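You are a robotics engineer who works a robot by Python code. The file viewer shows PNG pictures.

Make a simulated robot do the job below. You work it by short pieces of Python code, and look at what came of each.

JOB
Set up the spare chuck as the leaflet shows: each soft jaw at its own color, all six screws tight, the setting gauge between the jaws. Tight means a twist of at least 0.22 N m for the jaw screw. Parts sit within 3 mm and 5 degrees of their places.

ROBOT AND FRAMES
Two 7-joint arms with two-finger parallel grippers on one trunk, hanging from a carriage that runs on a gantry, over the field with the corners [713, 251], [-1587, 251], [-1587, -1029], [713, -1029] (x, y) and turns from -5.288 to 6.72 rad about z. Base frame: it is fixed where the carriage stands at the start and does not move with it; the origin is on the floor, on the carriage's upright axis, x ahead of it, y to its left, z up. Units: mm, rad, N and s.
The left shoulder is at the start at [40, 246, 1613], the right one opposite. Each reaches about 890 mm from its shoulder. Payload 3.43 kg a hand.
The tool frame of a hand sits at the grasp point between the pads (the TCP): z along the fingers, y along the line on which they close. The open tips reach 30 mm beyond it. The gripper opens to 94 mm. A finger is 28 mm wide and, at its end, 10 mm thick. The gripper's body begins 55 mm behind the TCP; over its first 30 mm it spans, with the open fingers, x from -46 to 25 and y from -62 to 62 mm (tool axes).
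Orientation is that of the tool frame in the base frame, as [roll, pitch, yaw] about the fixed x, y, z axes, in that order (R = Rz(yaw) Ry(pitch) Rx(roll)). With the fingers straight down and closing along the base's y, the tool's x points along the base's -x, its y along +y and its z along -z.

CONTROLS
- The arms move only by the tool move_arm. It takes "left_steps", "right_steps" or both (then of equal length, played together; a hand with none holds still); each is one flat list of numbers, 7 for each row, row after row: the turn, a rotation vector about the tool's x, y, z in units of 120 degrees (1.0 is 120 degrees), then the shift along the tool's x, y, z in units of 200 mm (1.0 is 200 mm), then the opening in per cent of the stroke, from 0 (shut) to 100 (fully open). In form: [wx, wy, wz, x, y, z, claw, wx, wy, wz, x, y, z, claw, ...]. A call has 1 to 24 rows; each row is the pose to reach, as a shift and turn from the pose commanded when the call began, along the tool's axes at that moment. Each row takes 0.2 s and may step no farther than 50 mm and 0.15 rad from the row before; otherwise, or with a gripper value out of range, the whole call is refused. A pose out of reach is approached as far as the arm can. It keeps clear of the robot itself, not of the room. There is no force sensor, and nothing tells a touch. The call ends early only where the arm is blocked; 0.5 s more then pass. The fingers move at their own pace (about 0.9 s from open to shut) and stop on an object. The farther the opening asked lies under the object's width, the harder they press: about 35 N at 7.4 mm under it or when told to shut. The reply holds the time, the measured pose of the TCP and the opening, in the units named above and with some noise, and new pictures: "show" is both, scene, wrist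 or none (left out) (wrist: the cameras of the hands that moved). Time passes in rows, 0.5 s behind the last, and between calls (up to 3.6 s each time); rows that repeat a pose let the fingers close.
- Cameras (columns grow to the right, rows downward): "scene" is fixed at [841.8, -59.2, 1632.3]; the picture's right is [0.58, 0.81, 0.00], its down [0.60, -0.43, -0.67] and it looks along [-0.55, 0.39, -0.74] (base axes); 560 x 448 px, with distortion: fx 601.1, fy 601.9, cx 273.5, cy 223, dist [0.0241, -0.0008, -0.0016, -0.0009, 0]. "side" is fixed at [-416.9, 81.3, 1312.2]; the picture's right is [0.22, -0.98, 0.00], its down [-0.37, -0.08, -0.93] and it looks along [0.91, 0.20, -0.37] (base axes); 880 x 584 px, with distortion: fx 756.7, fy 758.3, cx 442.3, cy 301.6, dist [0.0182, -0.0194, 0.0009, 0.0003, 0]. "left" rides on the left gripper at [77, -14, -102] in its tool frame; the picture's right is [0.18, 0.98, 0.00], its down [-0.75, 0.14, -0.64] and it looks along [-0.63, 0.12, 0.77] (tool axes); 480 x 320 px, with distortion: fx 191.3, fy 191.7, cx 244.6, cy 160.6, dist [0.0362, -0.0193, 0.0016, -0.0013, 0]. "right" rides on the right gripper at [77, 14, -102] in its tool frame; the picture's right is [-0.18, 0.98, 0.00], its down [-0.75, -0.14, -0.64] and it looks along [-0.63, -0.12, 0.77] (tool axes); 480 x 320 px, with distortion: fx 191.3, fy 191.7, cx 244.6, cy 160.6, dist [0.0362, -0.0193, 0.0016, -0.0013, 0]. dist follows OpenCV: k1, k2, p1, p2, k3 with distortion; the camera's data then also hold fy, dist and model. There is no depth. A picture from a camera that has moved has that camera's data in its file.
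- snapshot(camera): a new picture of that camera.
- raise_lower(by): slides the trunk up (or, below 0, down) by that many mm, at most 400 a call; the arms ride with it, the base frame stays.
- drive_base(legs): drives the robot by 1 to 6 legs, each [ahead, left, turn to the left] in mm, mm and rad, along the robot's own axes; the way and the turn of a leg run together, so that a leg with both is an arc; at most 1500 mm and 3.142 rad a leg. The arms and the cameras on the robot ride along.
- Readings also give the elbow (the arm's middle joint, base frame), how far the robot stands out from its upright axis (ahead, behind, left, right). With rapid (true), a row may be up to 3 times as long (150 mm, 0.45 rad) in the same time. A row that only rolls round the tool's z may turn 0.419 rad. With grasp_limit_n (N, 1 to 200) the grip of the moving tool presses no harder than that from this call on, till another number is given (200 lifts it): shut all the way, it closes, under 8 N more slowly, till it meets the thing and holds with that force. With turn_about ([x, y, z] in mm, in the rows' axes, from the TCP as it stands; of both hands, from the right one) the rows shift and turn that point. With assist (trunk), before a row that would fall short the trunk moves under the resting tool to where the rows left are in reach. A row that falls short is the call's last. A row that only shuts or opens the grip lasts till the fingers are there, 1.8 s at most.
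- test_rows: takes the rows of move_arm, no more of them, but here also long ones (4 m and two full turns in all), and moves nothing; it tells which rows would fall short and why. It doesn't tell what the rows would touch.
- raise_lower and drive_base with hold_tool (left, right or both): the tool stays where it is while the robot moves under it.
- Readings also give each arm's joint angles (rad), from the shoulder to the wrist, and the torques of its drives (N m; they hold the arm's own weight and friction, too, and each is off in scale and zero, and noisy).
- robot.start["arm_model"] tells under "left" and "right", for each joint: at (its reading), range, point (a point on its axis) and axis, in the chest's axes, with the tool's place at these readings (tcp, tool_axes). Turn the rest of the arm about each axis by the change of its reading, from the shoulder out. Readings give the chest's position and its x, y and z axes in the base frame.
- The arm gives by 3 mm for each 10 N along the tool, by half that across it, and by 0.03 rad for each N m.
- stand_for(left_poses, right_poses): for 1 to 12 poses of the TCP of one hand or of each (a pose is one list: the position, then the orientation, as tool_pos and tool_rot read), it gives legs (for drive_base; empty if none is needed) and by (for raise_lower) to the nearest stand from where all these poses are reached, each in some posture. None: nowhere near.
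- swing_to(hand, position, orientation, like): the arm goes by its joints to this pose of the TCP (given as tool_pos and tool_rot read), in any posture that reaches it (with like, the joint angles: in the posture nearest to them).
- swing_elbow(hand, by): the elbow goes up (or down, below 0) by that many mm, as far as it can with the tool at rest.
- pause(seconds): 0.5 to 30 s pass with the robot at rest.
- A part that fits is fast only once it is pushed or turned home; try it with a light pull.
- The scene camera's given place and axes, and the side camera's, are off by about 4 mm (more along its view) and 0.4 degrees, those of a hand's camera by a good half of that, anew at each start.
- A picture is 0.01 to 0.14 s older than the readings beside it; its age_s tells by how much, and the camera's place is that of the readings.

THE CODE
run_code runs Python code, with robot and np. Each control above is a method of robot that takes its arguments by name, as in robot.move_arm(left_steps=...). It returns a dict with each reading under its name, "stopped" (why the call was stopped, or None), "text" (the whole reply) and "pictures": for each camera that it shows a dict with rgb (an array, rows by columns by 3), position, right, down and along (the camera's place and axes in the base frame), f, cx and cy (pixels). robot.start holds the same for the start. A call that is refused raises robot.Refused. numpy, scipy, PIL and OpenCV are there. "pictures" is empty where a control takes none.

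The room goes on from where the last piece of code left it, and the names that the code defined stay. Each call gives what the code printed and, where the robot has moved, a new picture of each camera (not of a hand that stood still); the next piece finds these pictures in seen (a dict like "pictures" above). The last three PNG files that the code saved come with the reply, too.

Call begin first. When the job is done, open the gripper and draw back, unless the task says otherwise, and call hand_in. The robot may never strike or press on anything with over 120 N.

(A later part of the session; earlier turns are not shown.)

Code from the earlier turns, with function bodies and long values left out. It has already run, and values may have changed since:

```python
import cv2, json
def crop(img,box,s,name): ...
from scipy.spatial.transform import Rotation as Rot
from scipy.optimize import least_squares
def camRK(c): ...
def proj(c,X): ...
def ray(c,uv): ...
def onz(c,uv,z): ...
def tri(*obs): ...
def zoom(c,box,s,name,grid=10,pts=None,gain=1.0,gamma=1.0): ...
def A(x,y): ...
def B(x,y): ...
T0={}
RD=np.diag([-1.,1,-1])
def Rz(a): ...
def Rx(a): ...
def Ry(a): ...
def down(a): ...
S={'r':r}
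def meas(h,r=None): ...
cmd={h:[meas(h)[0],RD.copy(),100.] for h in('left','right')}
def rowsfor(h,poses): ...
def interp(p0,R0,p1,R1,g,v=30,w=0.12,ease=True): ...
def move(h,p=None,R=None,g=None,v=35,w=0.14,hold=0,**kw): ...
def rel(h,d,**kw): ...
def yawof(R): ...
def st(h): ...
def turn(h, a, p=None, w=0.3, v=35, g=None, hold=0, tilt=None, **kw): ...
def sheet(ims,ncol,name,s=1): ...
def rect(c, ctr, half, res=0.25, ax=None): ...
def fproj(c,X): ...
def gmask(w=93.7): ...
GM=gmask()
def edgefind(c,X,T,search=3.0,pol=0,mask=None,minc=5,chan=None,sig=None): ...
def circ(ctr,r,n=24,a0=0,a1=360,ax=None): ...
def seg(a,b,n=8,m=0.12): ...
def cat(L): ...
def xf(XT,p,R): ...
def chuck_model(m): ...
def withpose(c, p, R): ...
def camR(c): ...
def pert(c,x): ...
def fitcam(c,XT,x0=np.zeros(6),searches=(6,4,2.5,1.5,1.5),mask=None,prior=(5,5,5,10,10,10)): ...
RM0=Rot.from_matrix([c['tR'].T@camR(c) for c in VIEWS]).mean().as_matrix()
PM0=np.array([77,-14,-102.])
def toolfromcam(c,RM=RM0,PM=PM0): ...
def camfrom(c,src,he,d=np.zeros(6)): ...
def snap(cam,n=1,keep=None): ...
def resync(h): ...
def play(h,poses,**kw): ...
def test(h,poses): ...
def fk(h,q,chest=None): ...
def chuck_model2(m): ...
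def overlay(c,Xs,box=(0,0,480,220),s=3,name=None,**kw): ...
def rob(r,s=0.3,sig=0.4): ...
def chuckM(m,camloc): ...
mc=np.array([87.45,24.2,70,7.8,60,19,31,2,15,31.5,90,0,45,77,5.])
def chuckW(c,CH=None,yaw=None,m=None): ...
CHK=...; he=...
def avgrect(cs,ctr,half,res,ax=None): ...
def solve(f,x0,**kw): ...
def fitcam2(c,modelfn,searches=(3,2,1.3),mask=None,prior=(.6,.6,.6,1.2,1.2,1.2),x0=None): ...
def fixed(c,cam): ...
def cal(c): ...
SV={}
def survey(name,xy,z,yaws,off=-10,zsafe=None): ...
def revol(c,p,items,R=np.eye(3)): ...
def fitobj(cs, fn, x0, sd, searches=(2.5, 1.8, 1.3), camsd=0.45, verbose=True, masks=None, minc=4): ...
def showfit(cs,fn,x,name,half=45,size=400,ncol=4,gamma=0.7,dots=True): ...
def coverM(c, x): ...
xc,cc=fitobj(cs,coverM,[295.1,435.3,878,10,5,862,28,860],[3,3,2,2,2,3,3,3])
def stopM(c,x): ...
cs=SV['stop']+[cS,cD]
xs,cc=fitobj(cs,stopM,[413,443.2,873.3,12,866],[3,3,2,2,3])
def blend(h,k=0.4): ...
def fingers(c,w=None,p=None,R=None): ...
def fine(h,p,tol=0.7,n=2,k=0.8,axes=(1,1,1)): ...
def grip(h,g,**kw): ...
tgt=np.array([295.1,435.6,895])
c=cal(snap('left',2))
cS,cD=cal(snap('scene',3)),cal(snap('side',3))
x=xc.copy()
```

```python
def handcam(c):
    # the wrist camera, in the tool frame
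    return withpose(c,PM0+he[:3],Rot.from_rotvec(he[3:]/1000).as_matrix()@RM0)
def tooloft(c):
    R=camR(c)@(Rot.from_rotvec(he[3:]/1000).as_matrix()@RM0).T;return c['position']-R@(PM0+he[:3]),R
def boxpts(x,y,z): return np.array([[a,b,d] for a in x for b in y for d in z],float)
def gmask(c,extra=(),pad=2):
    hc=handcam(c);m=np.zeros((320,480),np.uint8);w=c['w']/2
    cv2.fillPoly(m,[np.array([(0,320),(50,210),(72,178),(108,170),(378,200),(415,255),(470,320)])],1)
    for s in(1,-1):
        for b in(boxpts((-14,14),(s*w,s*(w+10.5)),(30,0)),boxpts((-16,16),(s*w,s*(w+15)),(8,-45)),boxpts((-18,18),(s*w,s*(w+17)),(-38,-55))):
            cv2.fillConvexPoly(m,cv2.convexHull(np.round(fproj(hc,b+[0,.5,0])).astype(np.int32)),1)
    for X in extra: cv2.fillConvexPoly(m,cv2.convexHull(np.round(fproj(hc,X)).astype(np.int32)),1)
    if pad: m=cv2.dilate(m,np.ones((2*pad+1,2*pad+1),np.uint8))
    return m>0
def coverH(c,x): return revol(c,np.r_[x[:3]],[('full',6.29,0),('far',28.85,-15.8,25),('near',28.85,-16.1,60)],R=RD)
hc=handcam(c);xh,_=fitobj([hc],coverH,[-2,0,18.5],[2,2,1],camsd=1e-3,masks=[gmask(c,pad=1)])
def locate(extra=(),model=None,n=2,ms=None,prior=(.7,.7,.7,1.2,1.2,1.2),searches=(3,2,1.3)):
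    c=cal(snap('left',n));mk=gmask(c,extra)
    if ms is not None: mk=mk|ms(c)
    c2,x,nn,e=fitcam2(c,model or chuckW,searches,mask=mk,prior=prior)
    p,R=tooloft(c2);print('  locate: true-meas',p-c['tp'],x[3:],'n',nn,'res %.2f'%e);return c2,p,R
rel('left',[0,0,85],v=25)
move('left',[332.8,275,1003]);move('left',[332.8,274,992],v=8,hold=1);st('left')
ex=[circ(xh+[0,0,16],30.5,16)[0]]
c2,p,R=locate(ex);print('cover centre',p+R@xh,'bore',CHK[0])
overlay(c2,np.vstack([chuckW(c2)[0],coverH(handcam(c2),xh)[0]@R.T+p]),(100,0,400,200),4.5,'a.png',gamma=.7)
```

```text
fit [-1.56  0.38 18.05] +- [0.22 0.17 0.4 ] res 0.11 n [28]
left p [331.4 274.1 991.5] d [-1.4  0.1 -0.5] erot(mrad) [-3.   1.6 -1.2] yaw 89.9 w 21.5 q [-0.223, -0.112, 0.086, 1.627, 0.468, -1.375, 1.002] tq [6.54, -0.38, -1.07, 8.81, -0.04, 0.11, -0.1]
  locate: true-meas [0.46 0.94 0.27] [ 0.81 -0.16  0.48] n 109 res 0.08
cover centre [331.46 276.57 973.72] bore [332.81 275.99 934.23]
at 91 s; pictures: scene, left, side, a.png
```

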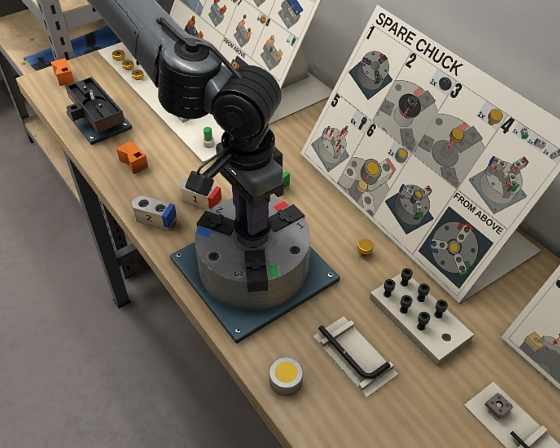

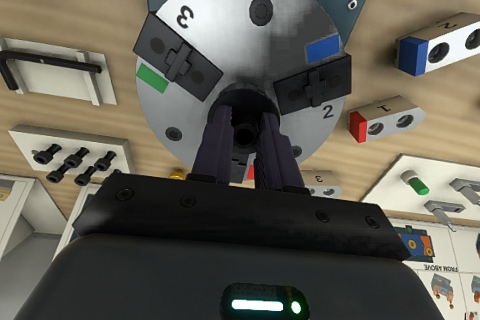

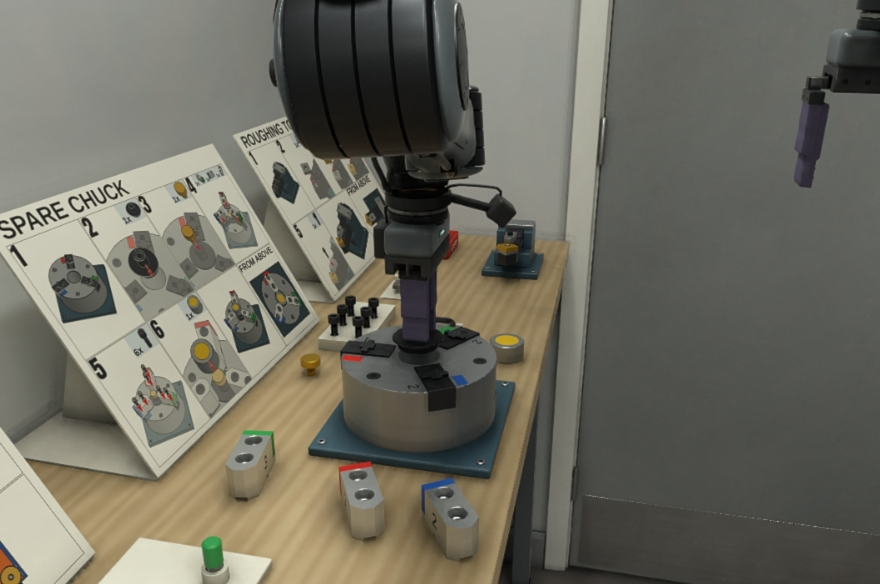

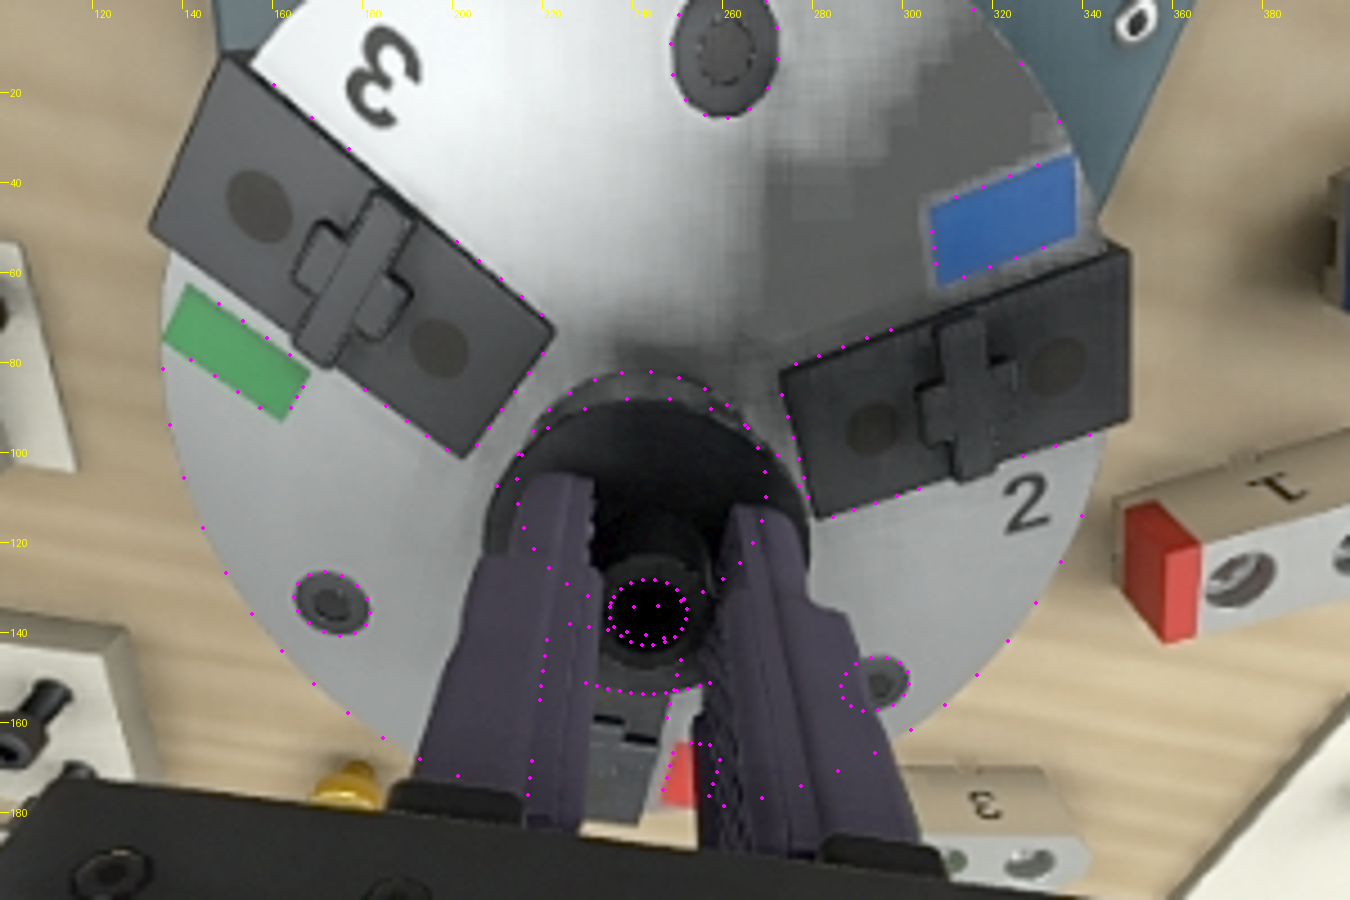

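```python
def servo(pt_tool,target,extra=(),steps=(0,),model=None,ms=None,k=0.9,tol=0.25,first=None):
    # bring a point of the held part over target (xy), going down by each of steps
    out=first
    for dz in steps:
        if out is None: out=locate(extra,model,ms=ms)
        c2,p,R=out;q=p+R@pt_tool;e=np.array(target[:2])-q[:2]
        d=np.r_[k*e*(np.abs(e)>tol*0.5),dz]
        rel('left',d,v=5,hold=1)
        out=locate(extra,model,ms=ms);c2,p,R=out;q=p+R@pt_tool
        print('point',q,'off',q[:2]-target[:2],'true-cmd',p-cmd['left'][0],'tilt',Rot.from_matrix(R@cmd['left'][1].T).as_rotvec()*1000)
    return out
out=servo(xh+[0,0,26],CHK[0],ex,(-5,-3,-3),first=(c2,p,R))
```

```text
locate: true-meas [ 0.81  0.82 -0.46] [ 0.62 -0.35  0.47] n 110 res 0.08
point [333.37 276.38 942.58] off [0.57 0.39] true-cmd [-0.24  1.39 -0.36] tilt [-2.38  1.24 -0.73]
  locate: true-meas [0.08 0.47 0.57] [ 0.87 -0.01  0.17] n 109 res 0.08
point [332.74 275.34 939.92] off [-0.07 -0.64] true-cmd [-0.35  0.69 -0.03] tilt [-2.13  1.59 -1.03]
  locate: true-meas [ 1.73 -0.01 -0.14] [ 0.54 -1.17  1.31] n 110 res 0.07
point [333.04 275.85 935.91] off [ 0.24 -0.14] true-cmd [-0.01  0.63 -1.04] tilt [-2.45  2.43 -1.9 ]
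at 93 s; pictures: scene, left, side
```

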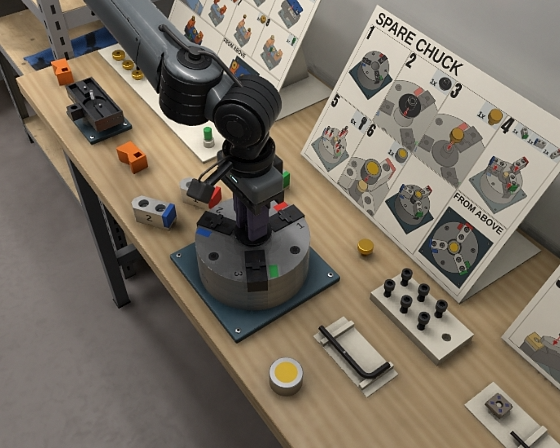

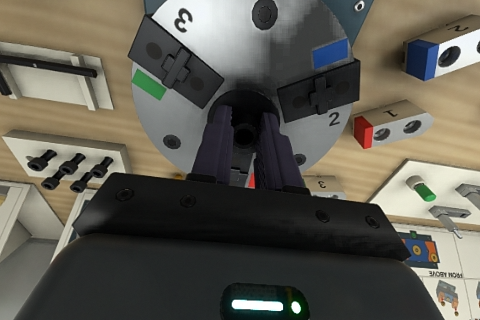

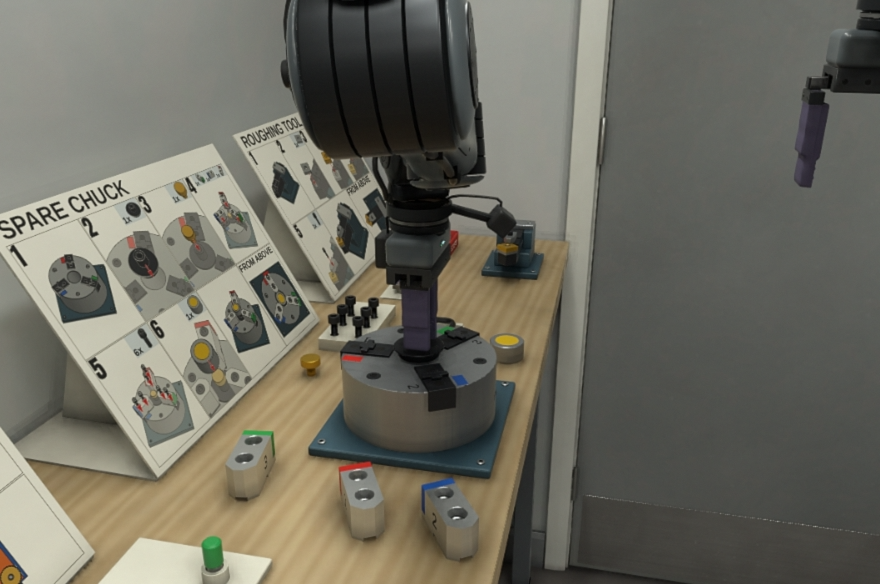

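```python
def jac(h,r=None):
    r=r or S['r'];pts,ax,tcp,R=fk(h,r[h+'_joint angles'])
    return np.vstack([np.cross(ax,(tcp-pts)/1000).T,ax.T])
def force(h,t0):
    J=jac(h);dt=np.array(S['r'][h+'_joint torques'])-t0
    return -np.linalg.lstsq(J[:3].T,dt,rcond=None)[0]
def tq(h='left'): return np.array(S['r'][h+'_joint torques'])
def descend(pt,steps,extra=(),model=None,ms=None,fmax=15,t0=None):
    t0=tq() if t0 is None else t0
    for dz in steps:
        rel('left',[0,0,dz],v=4,hold=1)
        c2,p,R=out=locate(extra,model,ms=ms);F=force('left',t0)
        print('point',p+R@pt,'true-cmd',p-cmd['left'][0],'F',F,'tilt',Rot.from_matrix(R@cmd['left'][1].T).as_rotvec()*1000,'t7',tq()[6])
        if F[2]>fmax: break
    return out
t0=tq()
out=descend(xh+[0,0,26],[-3,-3,-2,-2,-2,-2],ex)
```

```text
locate: true-meas [0.37 0.62 0.84] [ 0.78 -0.1   0.4 ] n 108 res 0.09
point [332.73 275.59 933.48] true-cmd [-0.36  0.37 -0.46] F [-0.36  0.    1.09] tilt [-2.22  1.5  -0.81] t7 -0.13
  locate: true-meas [ 0.16  0.2  -0.14] [ 0.61 -0.49  0.64] n 107 res 0.09
point [332.35 275.36 930.51] true-cmd [-0.68  0.14 -0.44] F [-1.12 -0.12  2.  ] tilt [-2.39  3.11 -0.57] t7 -0.11
  locate: true-meas [ 1.97  0.59 -0.59] [ 0.74 -0.62  0.33] n 105 res 0.10
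point [332.75 275.96 928.66] true-cmd [-0.37  0.74 -0.29] F [-0.12  0.3   2.12] tilt [-2.26  0.98 -0.87] t7 -0.11
  locate: true-meas [-0.21  0.1   0.97] [ 1.14 -0.41  0.69] n 104 res 0.10
point [332.37 275.78 926.41] true-cmd [-0.64  0.55 -0.53] F [-1.    0.24  1.57] tilt [-1.86  3.19 -0.51] t7 -0.14
  locate: true-meas [-0.23  0.37 -0.08] [0.63 0.11 0.62] n 103 res 0.09
point [332.62 275.63 925.77] true-cmd [-0.46  0.41  0.82] F [-1.78 -0.23  5.53] tilt [-2.37  1.7  -0.58] t7 -0.11
  locate: true-meas [-0.22  0.36 -0.07] [0.66 0.03 0.7 ] n 103 res 0.08
point [332.63 275.62 925.77] true-cmd [-0.45  0.4   2.83] F [-2.3  -0.73  9.02] tilt [-2.34  1.63 -0.5 ] t7 -0.11
at 97 s; pictures: scene, left, side
```

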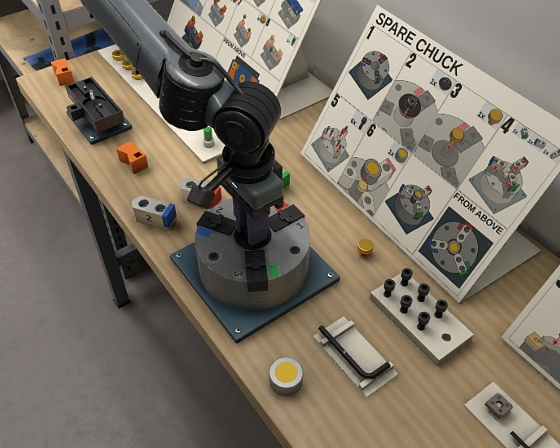

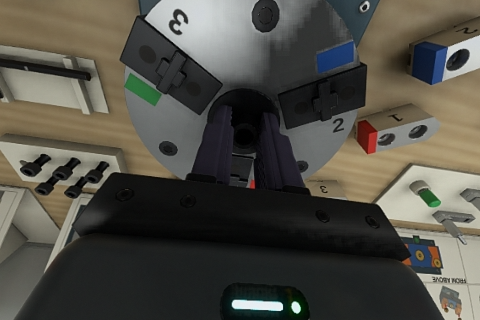

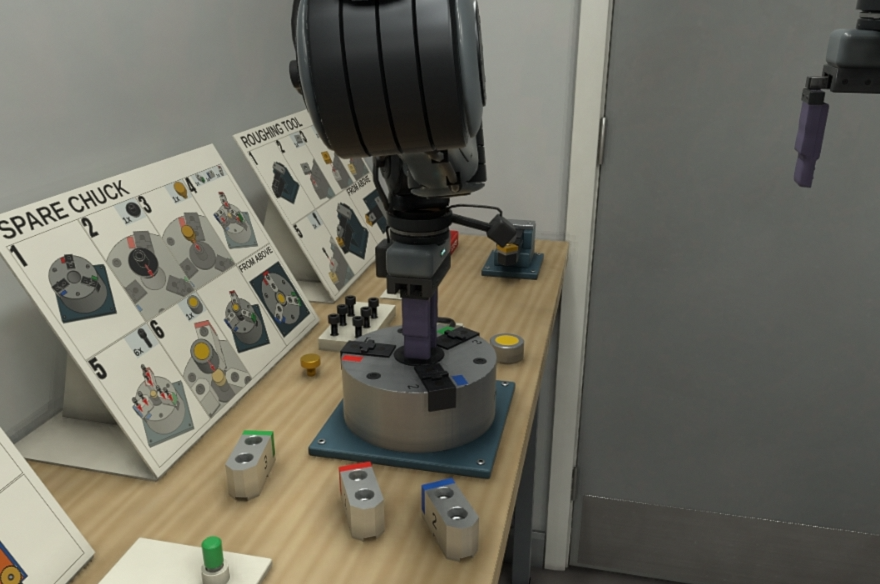

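```python
out=descend(xh+[0,0,26],[-2,-2,6,2,2],ex,t0=t0,fmax=30)
```

```text
locate: true-meas [-0.21  0.36 -0.08] [ 0.75 -0.02  0.59] n 103 res 0.08
point [332.64 275.63 925.76] true-cmd [-0.45  0.41  4.82] F [-2.05 -1.5  13.09] tilt [-2.25  1.58 -0.61] t7 -0.17
  locate: true-meas [-0.13  0.39 -0.15] [ 0.68 -0.4   0.99] n 103 res 0.09
point [332.65 275.65 925.7 ] true-cmd [-0.37  0.43  6.75] F [-5.36 -1.7  19.29] tilt [-2.32  3.2  -0.21] t7 -0.15
  locate: true-meas [-0.21  0.38 -0.14] [ 0.74 -0.14  0.77] n 103 res 0.08
point [332.65 275.65 925.71] true-cmd [-0.45  0.42  0.76] F [ 0.02 -0.88  4.65] tilt [-2.26  1.45 -0.44] t7 -0.18
  locate: true-meas [-0.22  0.38 -0.13] [ 0.7  -0.15  0.85] n 103 res 0.08
point [332.64 275.64 925.72] true-cmd [-0.46  0.42 -1.23] F [ 2.06 -0.37 -1.23] tilt [-2.3   1.44 -0.36] t7 -0.18
  locate: true-meas [-0.03  0.55 -1.01] [ 0.19  0.05 -0.83] n 107 res 0.07
point [332.32 275.98 929.44] true-cmd [-0.86  0.7   0.49] F [ 1.35 -0.58  0.95] tilt [-0.81 -0.54 -0.03] t7 -0.1
at 100 s; pictures: scene, left, side
```

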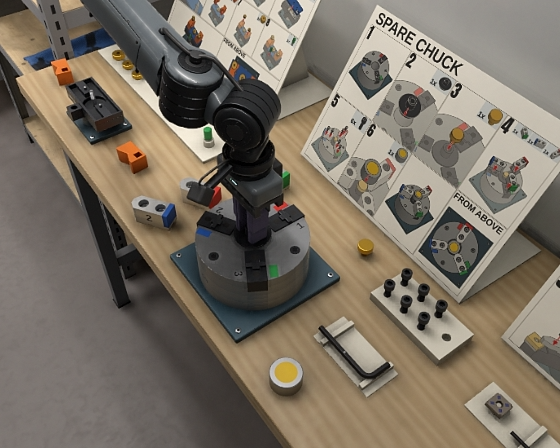

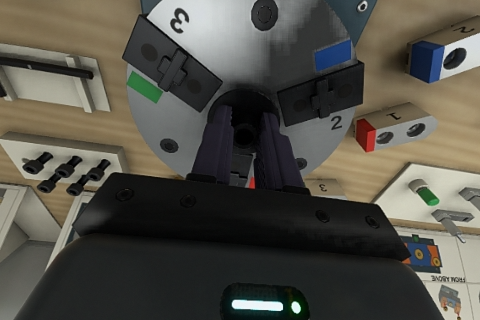

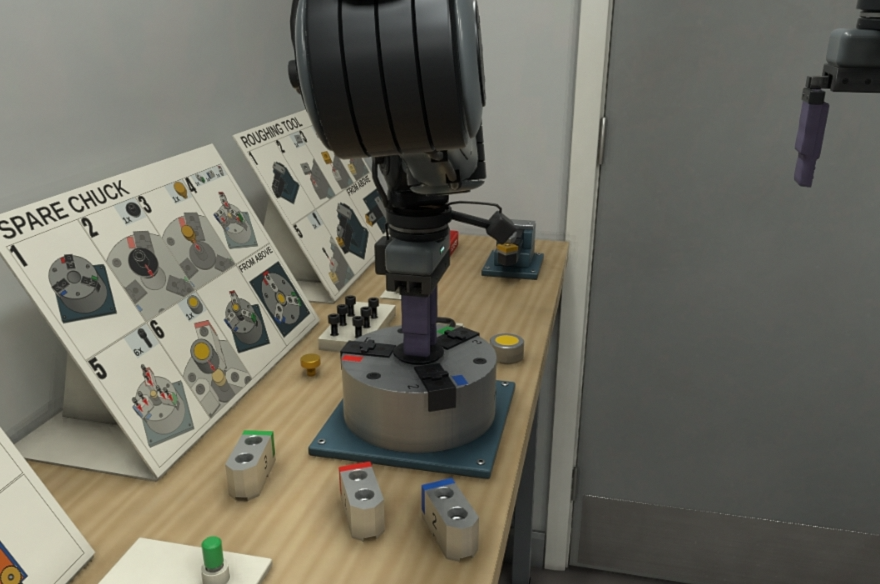

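```python
out=descend(xh+[0,0,26],[-3,-2.5],ex,t0=t0,fmax=30)
grip('left',45);rel('left',[0,0,40],v=15,hold=1);grip('left',100)
c2,p,R=locate([]);cS,cD=cal(snap('scene',3)),cal(snap('side',3))
x=xc.copy();x[:2]=CHK[0][:2];x[[2,5,7]]+=75.1
xc2,cc=fitobj([c2,cS,cD],coverM,x,[2,2,2,.1,.1,2,.1,2],camsd=0.15)
showfit(cc,coverM,xc2,'a.png',45,560,3,gamma=0.5)
```

```text
locate: true-meas [1.24 0.52 0.57] [ 0.77 -0.24 -0.82] n 103 res 0.06
point [332.3  275.98 926.02] true-cmd [-0.8   0.67  0.07] F [-0.69  0.04  2.59] tilt [-0.23  1.36 -0.02] t7 -0.11
  locate: true-meas [-0.37  0.34 -0.28] [ 0.51  0.2  -0.73] n 103 res 0.08
point [332.37 275.98 925.47] true-cmd [-0.71  0.69  2.02] F [-1.89 -0.42  6.89] tilt [-0.49  1.8   0.06] t7 -0.11
  locate: true-meas [-0.21 -1.06 -0.33] [-0.51  0.45 -0.8 ] n 126 res 0.07
fit [332.51 276.29 951.73  11.08   6.27 935.72  28.86 934.81] +- [0.14 0.14 0.21 0.08 0.08 0.27 0.07 0.27] res 0.21 n [55, 52, 46]
at 104 s; pictures: scene, left, side, a.png
```

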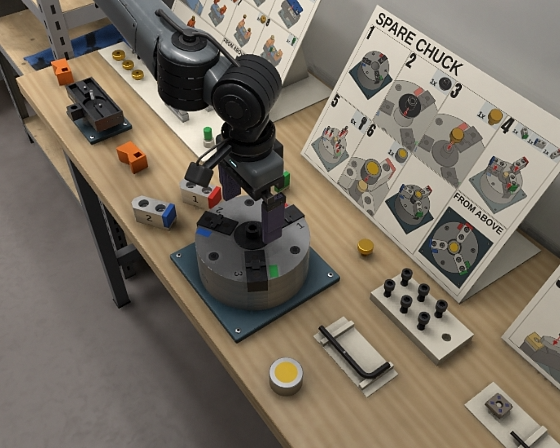

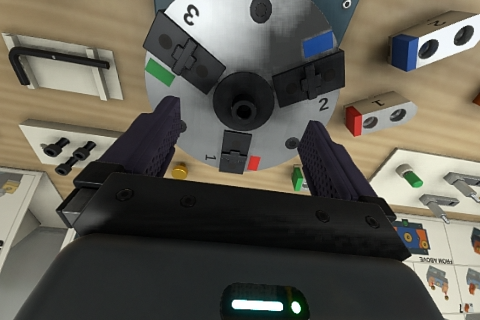

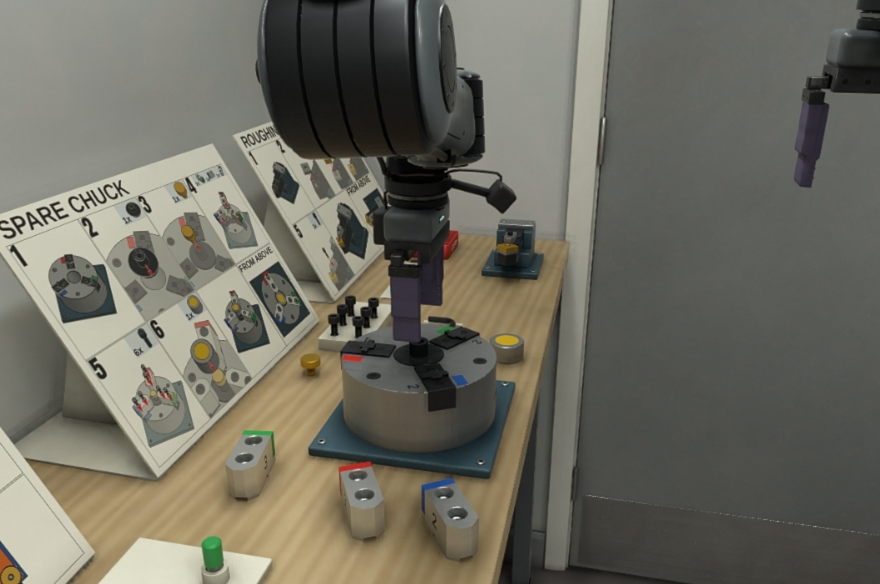

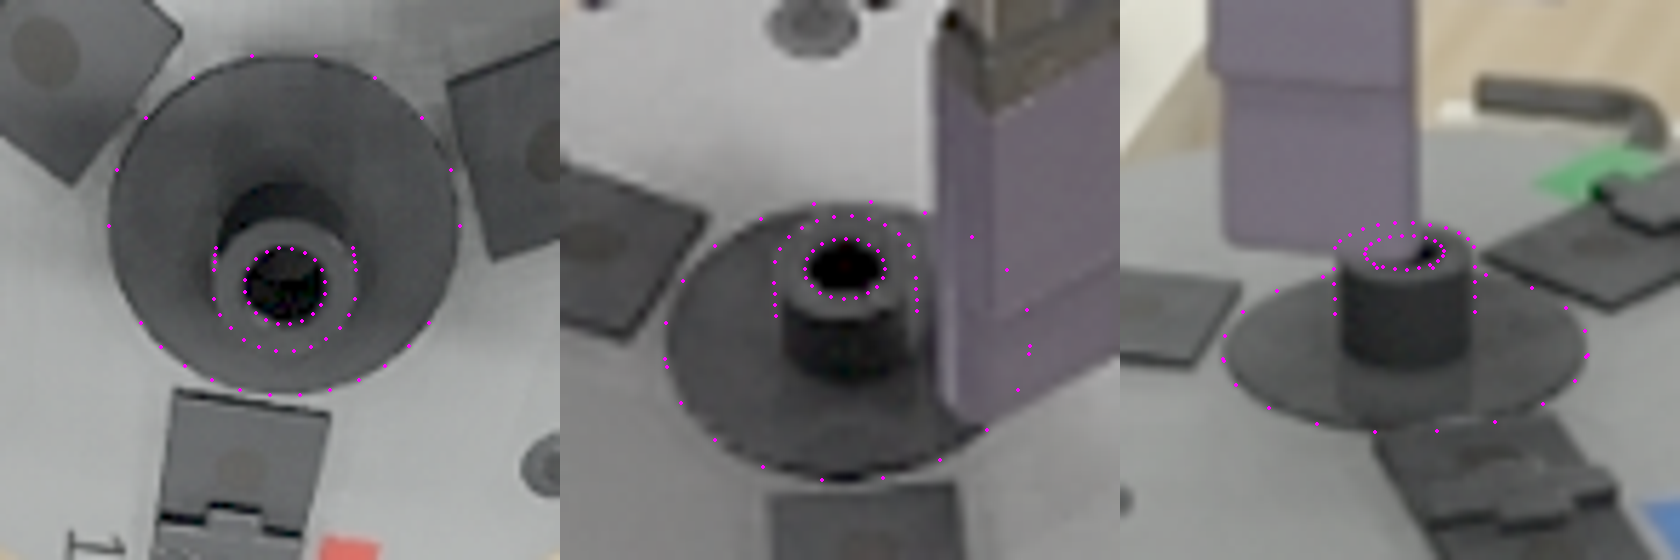

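```python
def chuckW(c,CH=None,yaw=None,m=None):
    CH=CHK[0] if CH is None else CH;yaw=CHK[1] if yaw is None else yaw
    X,T=xf(chuckM(mc if m is None else m,Rz(-yaw)@(c['position']-CH)),CH,Rz(yaw))
    return X[30:],T[30:]
def stopW(c,x=None): return stopM(c,xs)
def relloc(model,extra=(),ms=None,n=2,searches=(3,2,1.3),prior=(1.5,1.5,.5,1,1,1)): return locate(extra,model,n,ms,prior,searches)
move('left',[413.1,443.7,1000],g=50);move('left',[413.6,442.5,925],v=20,hold=1);st('left')
out=servo(np.array([0,.4,25]),xs,(),(-12,-10),model=stopW)
overlay(out[0],stopW(out[0])[0],(170,50,320,180),6,'a.png')
```

```text
left p [414.6 442.8 924.3] d [ 1.   0.3 -0.7] erot(mrad) [-1.   2.6 -0.2] yaw 90.0 w 47.0 q [0.236, 0.054, 0.545, 0.916, 0.183, -1.141, 0.862] tq [11.32, 5.96, -0.76, 7.61, -0.01, -0.01, -0.14]
  locate: true-meas [-1.14  0.82  0.01] [0.35 0.5  0.2 ] n 22 res 0.18
  locate: true-meas [-0.99  0.81 -0.3 ] [0.25 0.39 0.17] n 22 res 0.23
point [412.64 444.09 886.  ] off [-0.43  0.38] true-cmd [-0.49  1.61 -2.  ] tilt [-0.75  2.98 -0.03]
  locate: true-meas [-0.39  1.13  0.09] [0.43 0.15 0.04] n 22 res 0.20
point [412.14 442.72 878.39] off [-0.93 -0.99] true-cmd [-1.38  0.58  0.39] tilt [-0.57  2.74 -0.16]
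at 110 s; pictures: scene, left, side, a.png
```

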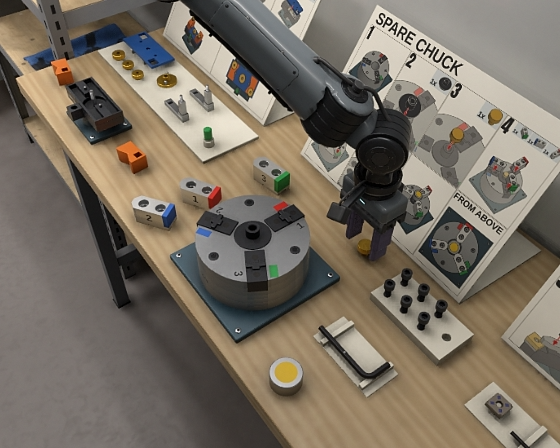

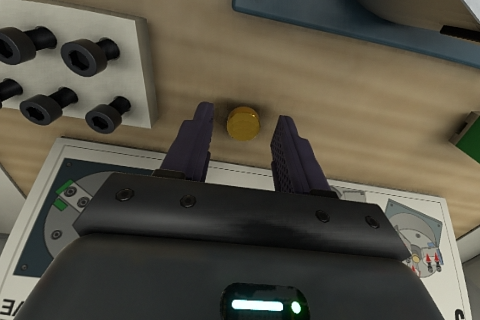

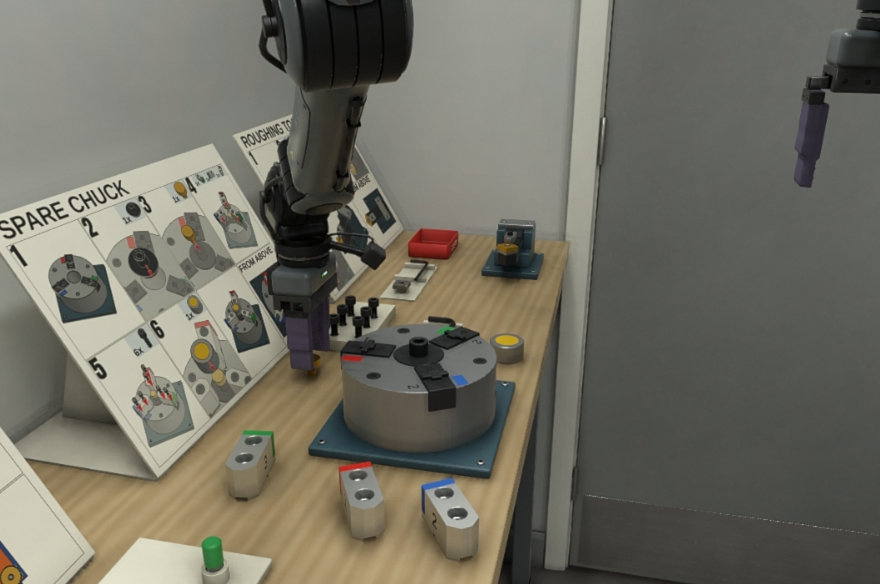

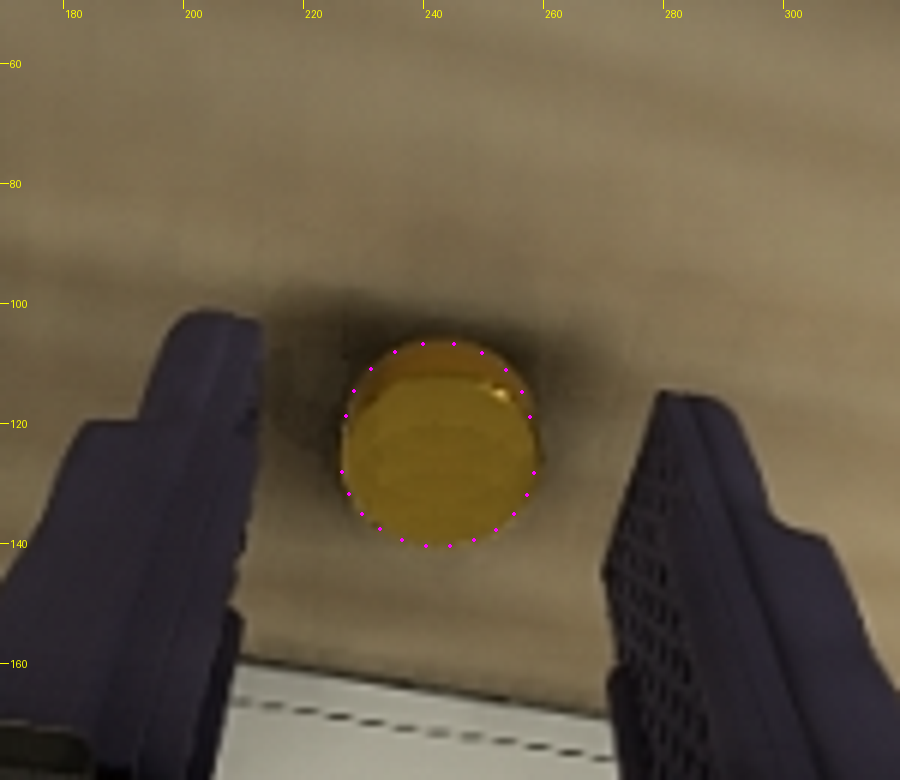

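```python
xs[3]=12.8
out=servo(np.array([0,.4,25]),xs,(),(-5,-3.5),model=stopW,first=out,k=0.7)
p,R,_=cmd['left'];play('left',[(p,R,g) for g in(42,36,32,29,27,25,22,18,10,0,0,0)]);st('left')
rel('left',[0,0,25],v=10,hold=1);st('left')
c=cal(snap('left',2));cS,cD=cal(snap('scene',3)),cal(snap('side',3))
def stopH(c,x): return revol(c,np.r_[x[:3]],[('near',12.8,0,55),('far',12.8,-9.2,50)],R=RD) if 0 else xf(revol(dict(c,position=RD.T@(c['position']-x[:3])),np.zeros(3),[('far',12.8,0,50),('near',12.8,-9.2,50)]),x[:3],RD)
hc=handcam(c);xh,_=fitobj([hc],stopH,[0,0.4,20.5],[2,.5,.7],camsd=1e-3,masks=[gmask(c,pad=1)])
showfit([c,cS,cD],lambda c_,x:xf(stopH(hc,xh),c['tp'],c['tR']),None,'a.png',35,560,3,gamma=0.6)
```

```text
locate: true-meas [1.11 0.85 0.23] [ 0.36 -0.41 -0.26] n 21 res 0.12
point [413.66 442.94 874.33] off [ 0.59 -0.77] true-cmd [-0.53  0.11  1.33] tilt [-0.64  2.19 -0.47]
  locate: true-meas [ 0.08 -0.09 -0.11] [-0.04 -0.05 -0.01] n 22 res 0.17
point [413.12 443.29 869.59] off [ 0.05 -0.42] true-cmd [-0.64 -0.07  0.09] tilt [-1.04  2.54  1.78]
left p [413.6 443.6 894.7] d [-0.62  0.22  0.2 ] erot(mrad) [-1.   2.6 -0.2] yaw 90.0 w 24.4 q [0.302, 0.093, 0.559, 0.712, 0.159, -1.014, 0.874] tq [12.47, 6.78, -0.73, 6.76, -0.02, 0.09, -0.14]
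left p [413.1 444.  919.4] d [-1.12  0.62 -0.1 ] erot(mrad) [-1.   2.6 -0.2] yaw 90.0 w 24.4 q [0.244, 0.058, 0.55, 0.888, 0.183, -1.124, 0.857] tq [12.55, 7.02, -0.61, 7.12, -0.1, 0.04, -0.15]
fit [-0.66  0.44 20.97] +- [0.3  0.18 0.49] res 0.10 n [20]
at 116 s; pictures: scene, left, side, a.png
```

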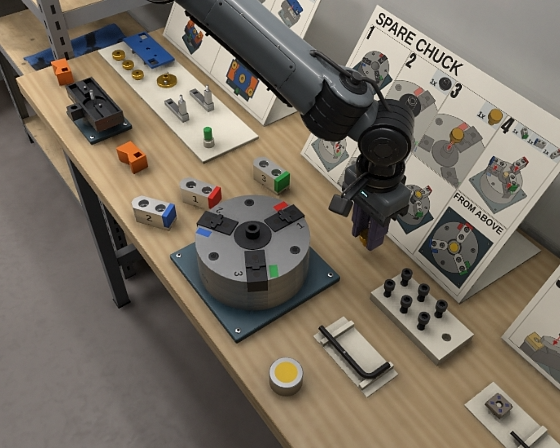

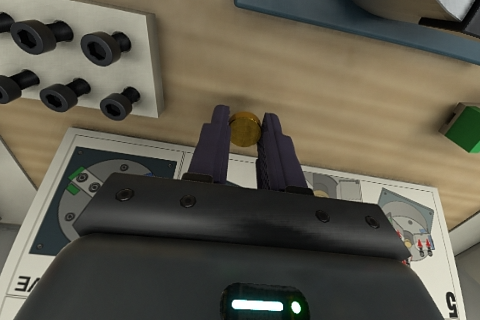

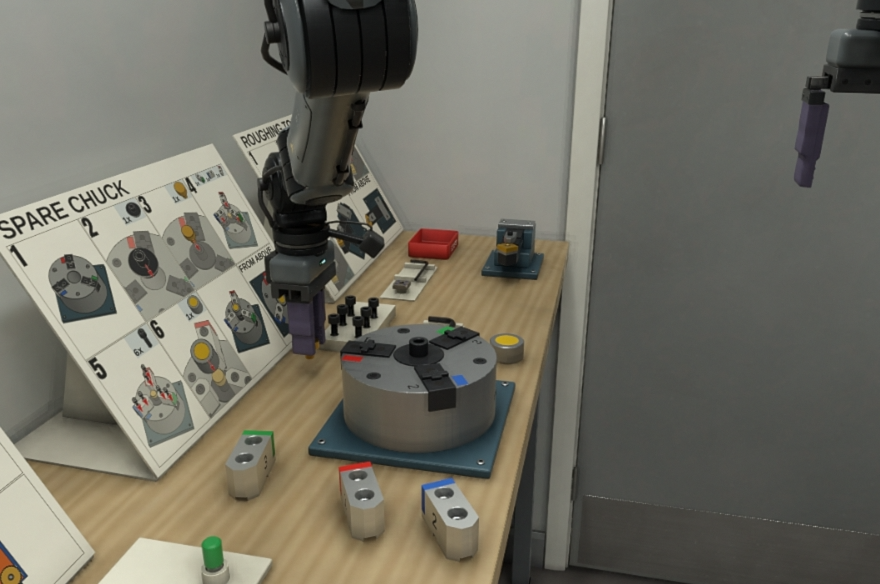

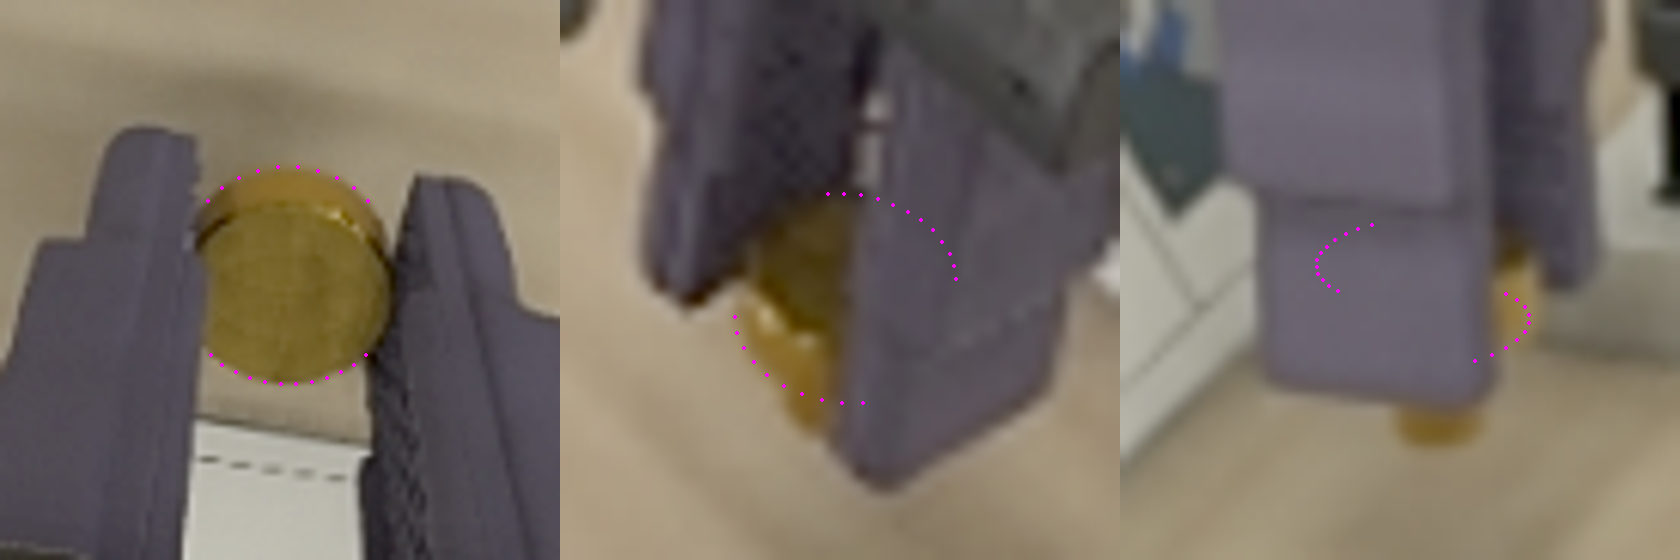

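```python
rel('left',[0,0,100],v=25)
move('left',[333,275,1019]);move('left',[333.3,274.8,1009],v=8,hold=1);st('left')
ex=[np.vstack([circ(xh,14,16)[0],circ(xh+[0,0,10],14,16)[0]])]
tip=xh+[0,0,24]
out=servo(tip,xc2,ex,(-4,-3,-2.5))
overlay(out[0],np.vstack([chuckW(out[0])[0],coverM(out[0],xc2)[0],circ(out[1]+out[2]@tip,6,16)[0]]),(170,50,320,180),6,'a.png',gamma=.6)
```

```text
left p [ 332.6  276.5 1008.4] d [-0.7  1.7 -0.6] erot(mrad) [-1.   2.6  1.8] yaw 90.1 w 24.4 q [-0.239, -0.084, 0.054, 1.686, 0.487, -1.428, 1.014] tq [5.31, -0.5, -0.64, 8.54, -0.1, 0.14, -0.17]
  locate: true-meas [-0.3  -0.49  0.49] [-0.1   0.16 -1.64] n 109 res 0.09
  locate: true-meas [-0.06  0.48 -1.  ] [ 0.06 -0.15 -0.59] n 107 res 0.06
point [332.2  275.69 960.43] off [-0.31 -0.59] true-cmd [-1.16  0.57  0.4 ] tilt [-0.94  4.44 -0.8 ]
  locate: true-meas [-0.34 -0.59 -0.36] [-0.32  0.06 -1.  ] n 109 res 0.07
point [333.21 276.41 957.27] off [0.69 0.13] true-cmd [-0.51  0.78  0.24] tilt [-1.32  2.65 -1.21]
  locate: true-meas [ 0.18  0.   -0.01] [ 0.12 -0.32 -0.96] n 108 res 0.07
point [333.14 276.32 955.02] off [0.63 0.04] true-cmd [0.03 0.78 0.49] tilt [-0.88  2.28 -1.17]
at 123 s; pictures: scene, left, side, a.png
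```

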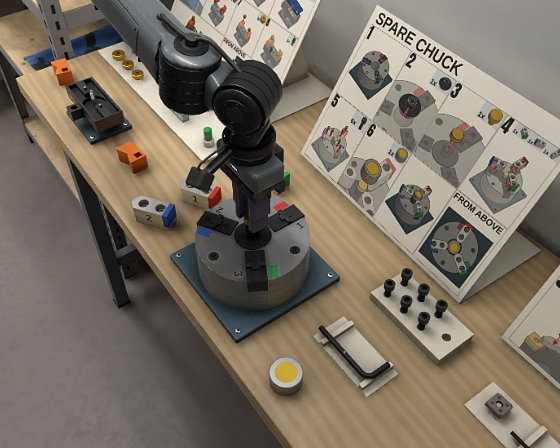

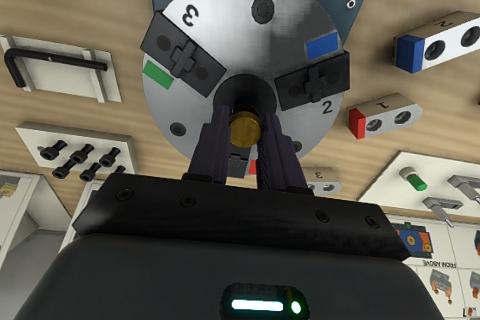

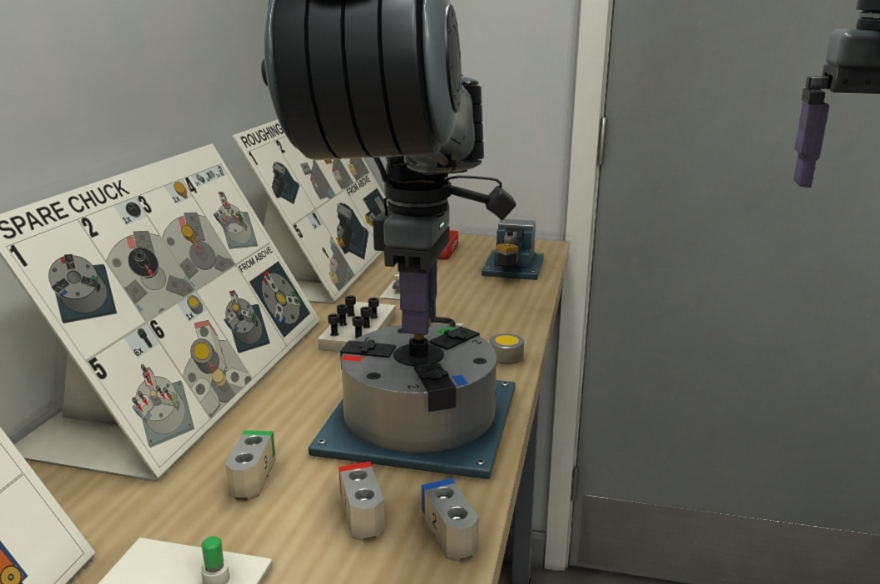

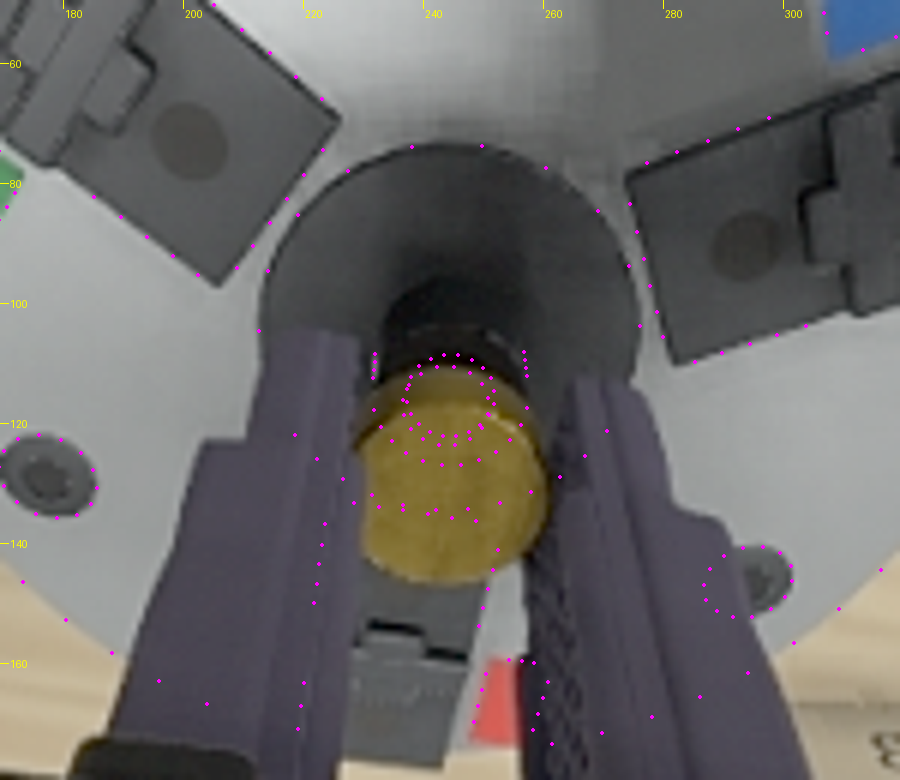

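```python
out=servo(tip,xc2,ex,(-2,),first=out,k=0.7)
t0=tq()
out=descend(tip,[-2,-2,-3,-3,-2,-2,-2,-2],ex,fmax=8)
```

```text
locate: true-meas [-1.15 -0.2   0.07] [ 0.01  0.42 -0.65] n 109 res 0.08
point [332.78 276.02 952.4 ] off [ 0.27 -0.27] true-cmd [ 0.15  0.49 -0.13] tilt [-0.99  3.01 -0.86]
  locate: true-meas [ 0.68  0.2  -0.91] [-0.28 -0.34 -2.08] n 110 res 0.07
point [331.84 275.89 950.83] true-cmd [-0.83  0.28  0.29] F [-0.47 -0.05  1.57] tilt [ 0.72  2.25 -0.28] t7 -0.09
  locate: true-meas [-0.28  0.64  1.03] [ 0.37  0.04 -2.  ] n 111 res 0.06
point [332.26 276.26 948.76] true-cmd [-0.39  0.63  0.23] F [0.33 0.46 1.3 ] tilt [ 1.37  2.63 -0.2 ] t7 -0.09
  locate: true-meas [-0.03 -0.15 -0.25] [ 0.12 -0.07 -1.99] n 111 res 0.08
point [332.22 276.37 945.48] true-cmd [-0.44  0.84 -0.05] F [-0.51 -0.05  0.89] tilt [-0.88  2.52 -0.2 ] t7 -0.14
  locate: true-meas [ 0.36  0.62 -0.88] [ 0.14 -0.3  -0.78] n 111 res 0.07
point [332.22 276.35 943.15] true-cmd [-0.45  0.81  0.62] F [-0.55  0.11  1.56] tilt [-0.86  2.29 -0.99] t7 -0.16
  locate: true-meas [ 0.47 -0.1  -0.77] [ 0.02 -0.34 -0.86] n 111 res 0.07
point [332.23 276.31 940.56] true-cmd [-0.44  0.78  0.03] F [-0.04  0.06  0.44] tilt [-0.98  2.25 -1.06] t7 -0.14
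  locate: true-meas [ 0.09  0.41 -0.53] [ 0.3  -0.27 -0.93] n 112 res 0.08
point [332.35 276.24 938.5 ] true-cmd [-0.32  0.69 -0.03] F [-0.26  0.13  0.78] tilt [-0.69  2.33 -1.14] t7 -0.12
  locate: true-meas [ 0.74  1.38 -0.24] [ 0.59 -0.28 -0.69] n 113 res 0.07
point [332.59 276.33 937.39] true-cmd [-0.27  0.77  0.86] F [0.39 0.22 2.22] tilt [-0.41 -1.87 -2.89] t7 -0.07
  locate: true-meas [ 0.82  1.44 -0.2 ] [ 0.74 -0.7   0.33] n 113 res 0.07
point [332.59 276.29 937.33] true-cmd [-0.29  0.72  2.8 ] F [-0.45  0.98  6.8 ] tilt [-0.26 -2.3  -1.87] t7 -0.15
at 128 s; pictures: scene, left, side
```

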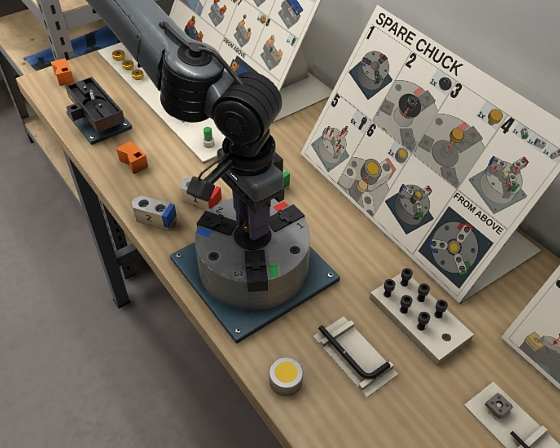

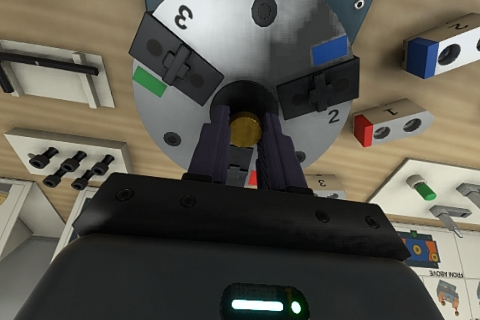

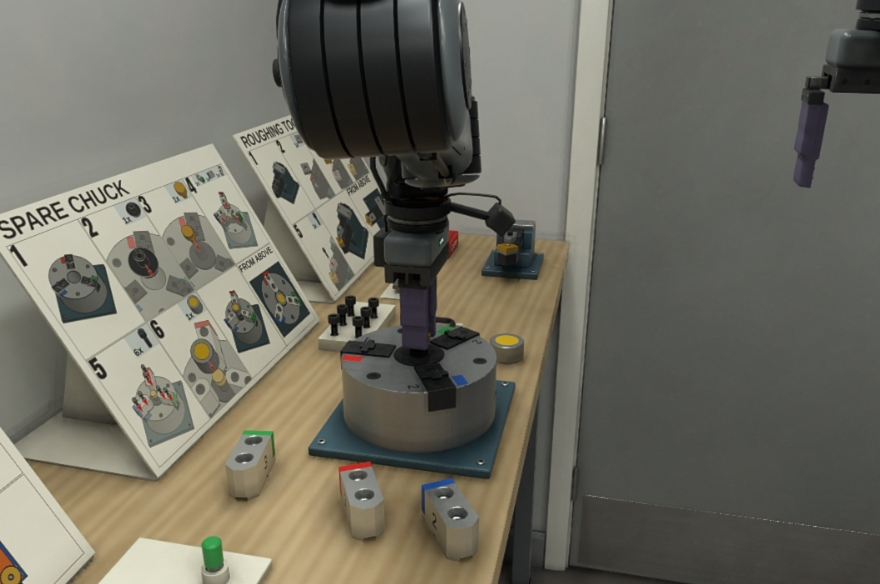

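```python
out=descend(tip,[-3,4],ex,t0=t0,fmax=30)
grip('left',45);rel('left',[0,0,45],v=15,hold=1);grip('left',100)
c2,p,R=locate([]);cS,cD=cal(snap('scene',3)),cal(snap('side',3))
xs2,cc=fitobj([c2,cS,cD],stopM,[332.5,276.3,961.3,12.8,952],[2,2,2,.3,2],camsd=0.15)
showfit(cc,stopM,xs2,'a.png',40,560,3,gamma=0.6)
J0={'g':(T0['g_out'],T0['g_in']),'r':(T0['r_out'],T0['r_in']),'b':(T0['b_out'],T0['b_in'])}
for k,(o,i) in J0.items(): print(k,(o+i)/2,np.degrees(np.arctan2(*(o-i)[1::-1])),np.linalg.norm(o-i))
```

```text
locate: true-meas [ 0.78  1.36 -0.28] [ 0.67 -0.77  0.32] n 113 res 0.08
point [332.55 276.3  937.25] true-cmd [-0.23  0.74  5.72] F [-2.66 -2.26 13.41] tilt [-0.33 -0.18 -1.88] t7 -0.14
  locate: true-meas [ 0.76  1.45 -0.17] [ 0.76 -0.5   0.11] n 113 res 0.08
point [332.52 276.3  937.26] true-cmd [-0.25  0.73  1.73] F [ 0.5  -0.21  1.29] tilt [-0.23  0.1  -2.1 ] t7 -0.17
  locate: true-meas [-0.2  -0.11  0.27] [-0.16  0.17  0.19] n 136 res 0.09
fit [332.69 276.07 961.89  12.94 952.88] +- [0.16 0.16 0.25 0.11 0.25] res 0.07 n [21, 21, 22]
g [181.89 416.11 885.49] 8.964268425429674 31.843521714459765
r [149.47 286.08 885.3 ] 29.100899639230878 31.831548154063594
b [140.62 198.12 885.31] 34.07542158400232 32.262032184114794
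at 133 s; pictures: scene, left, side, a.png
```

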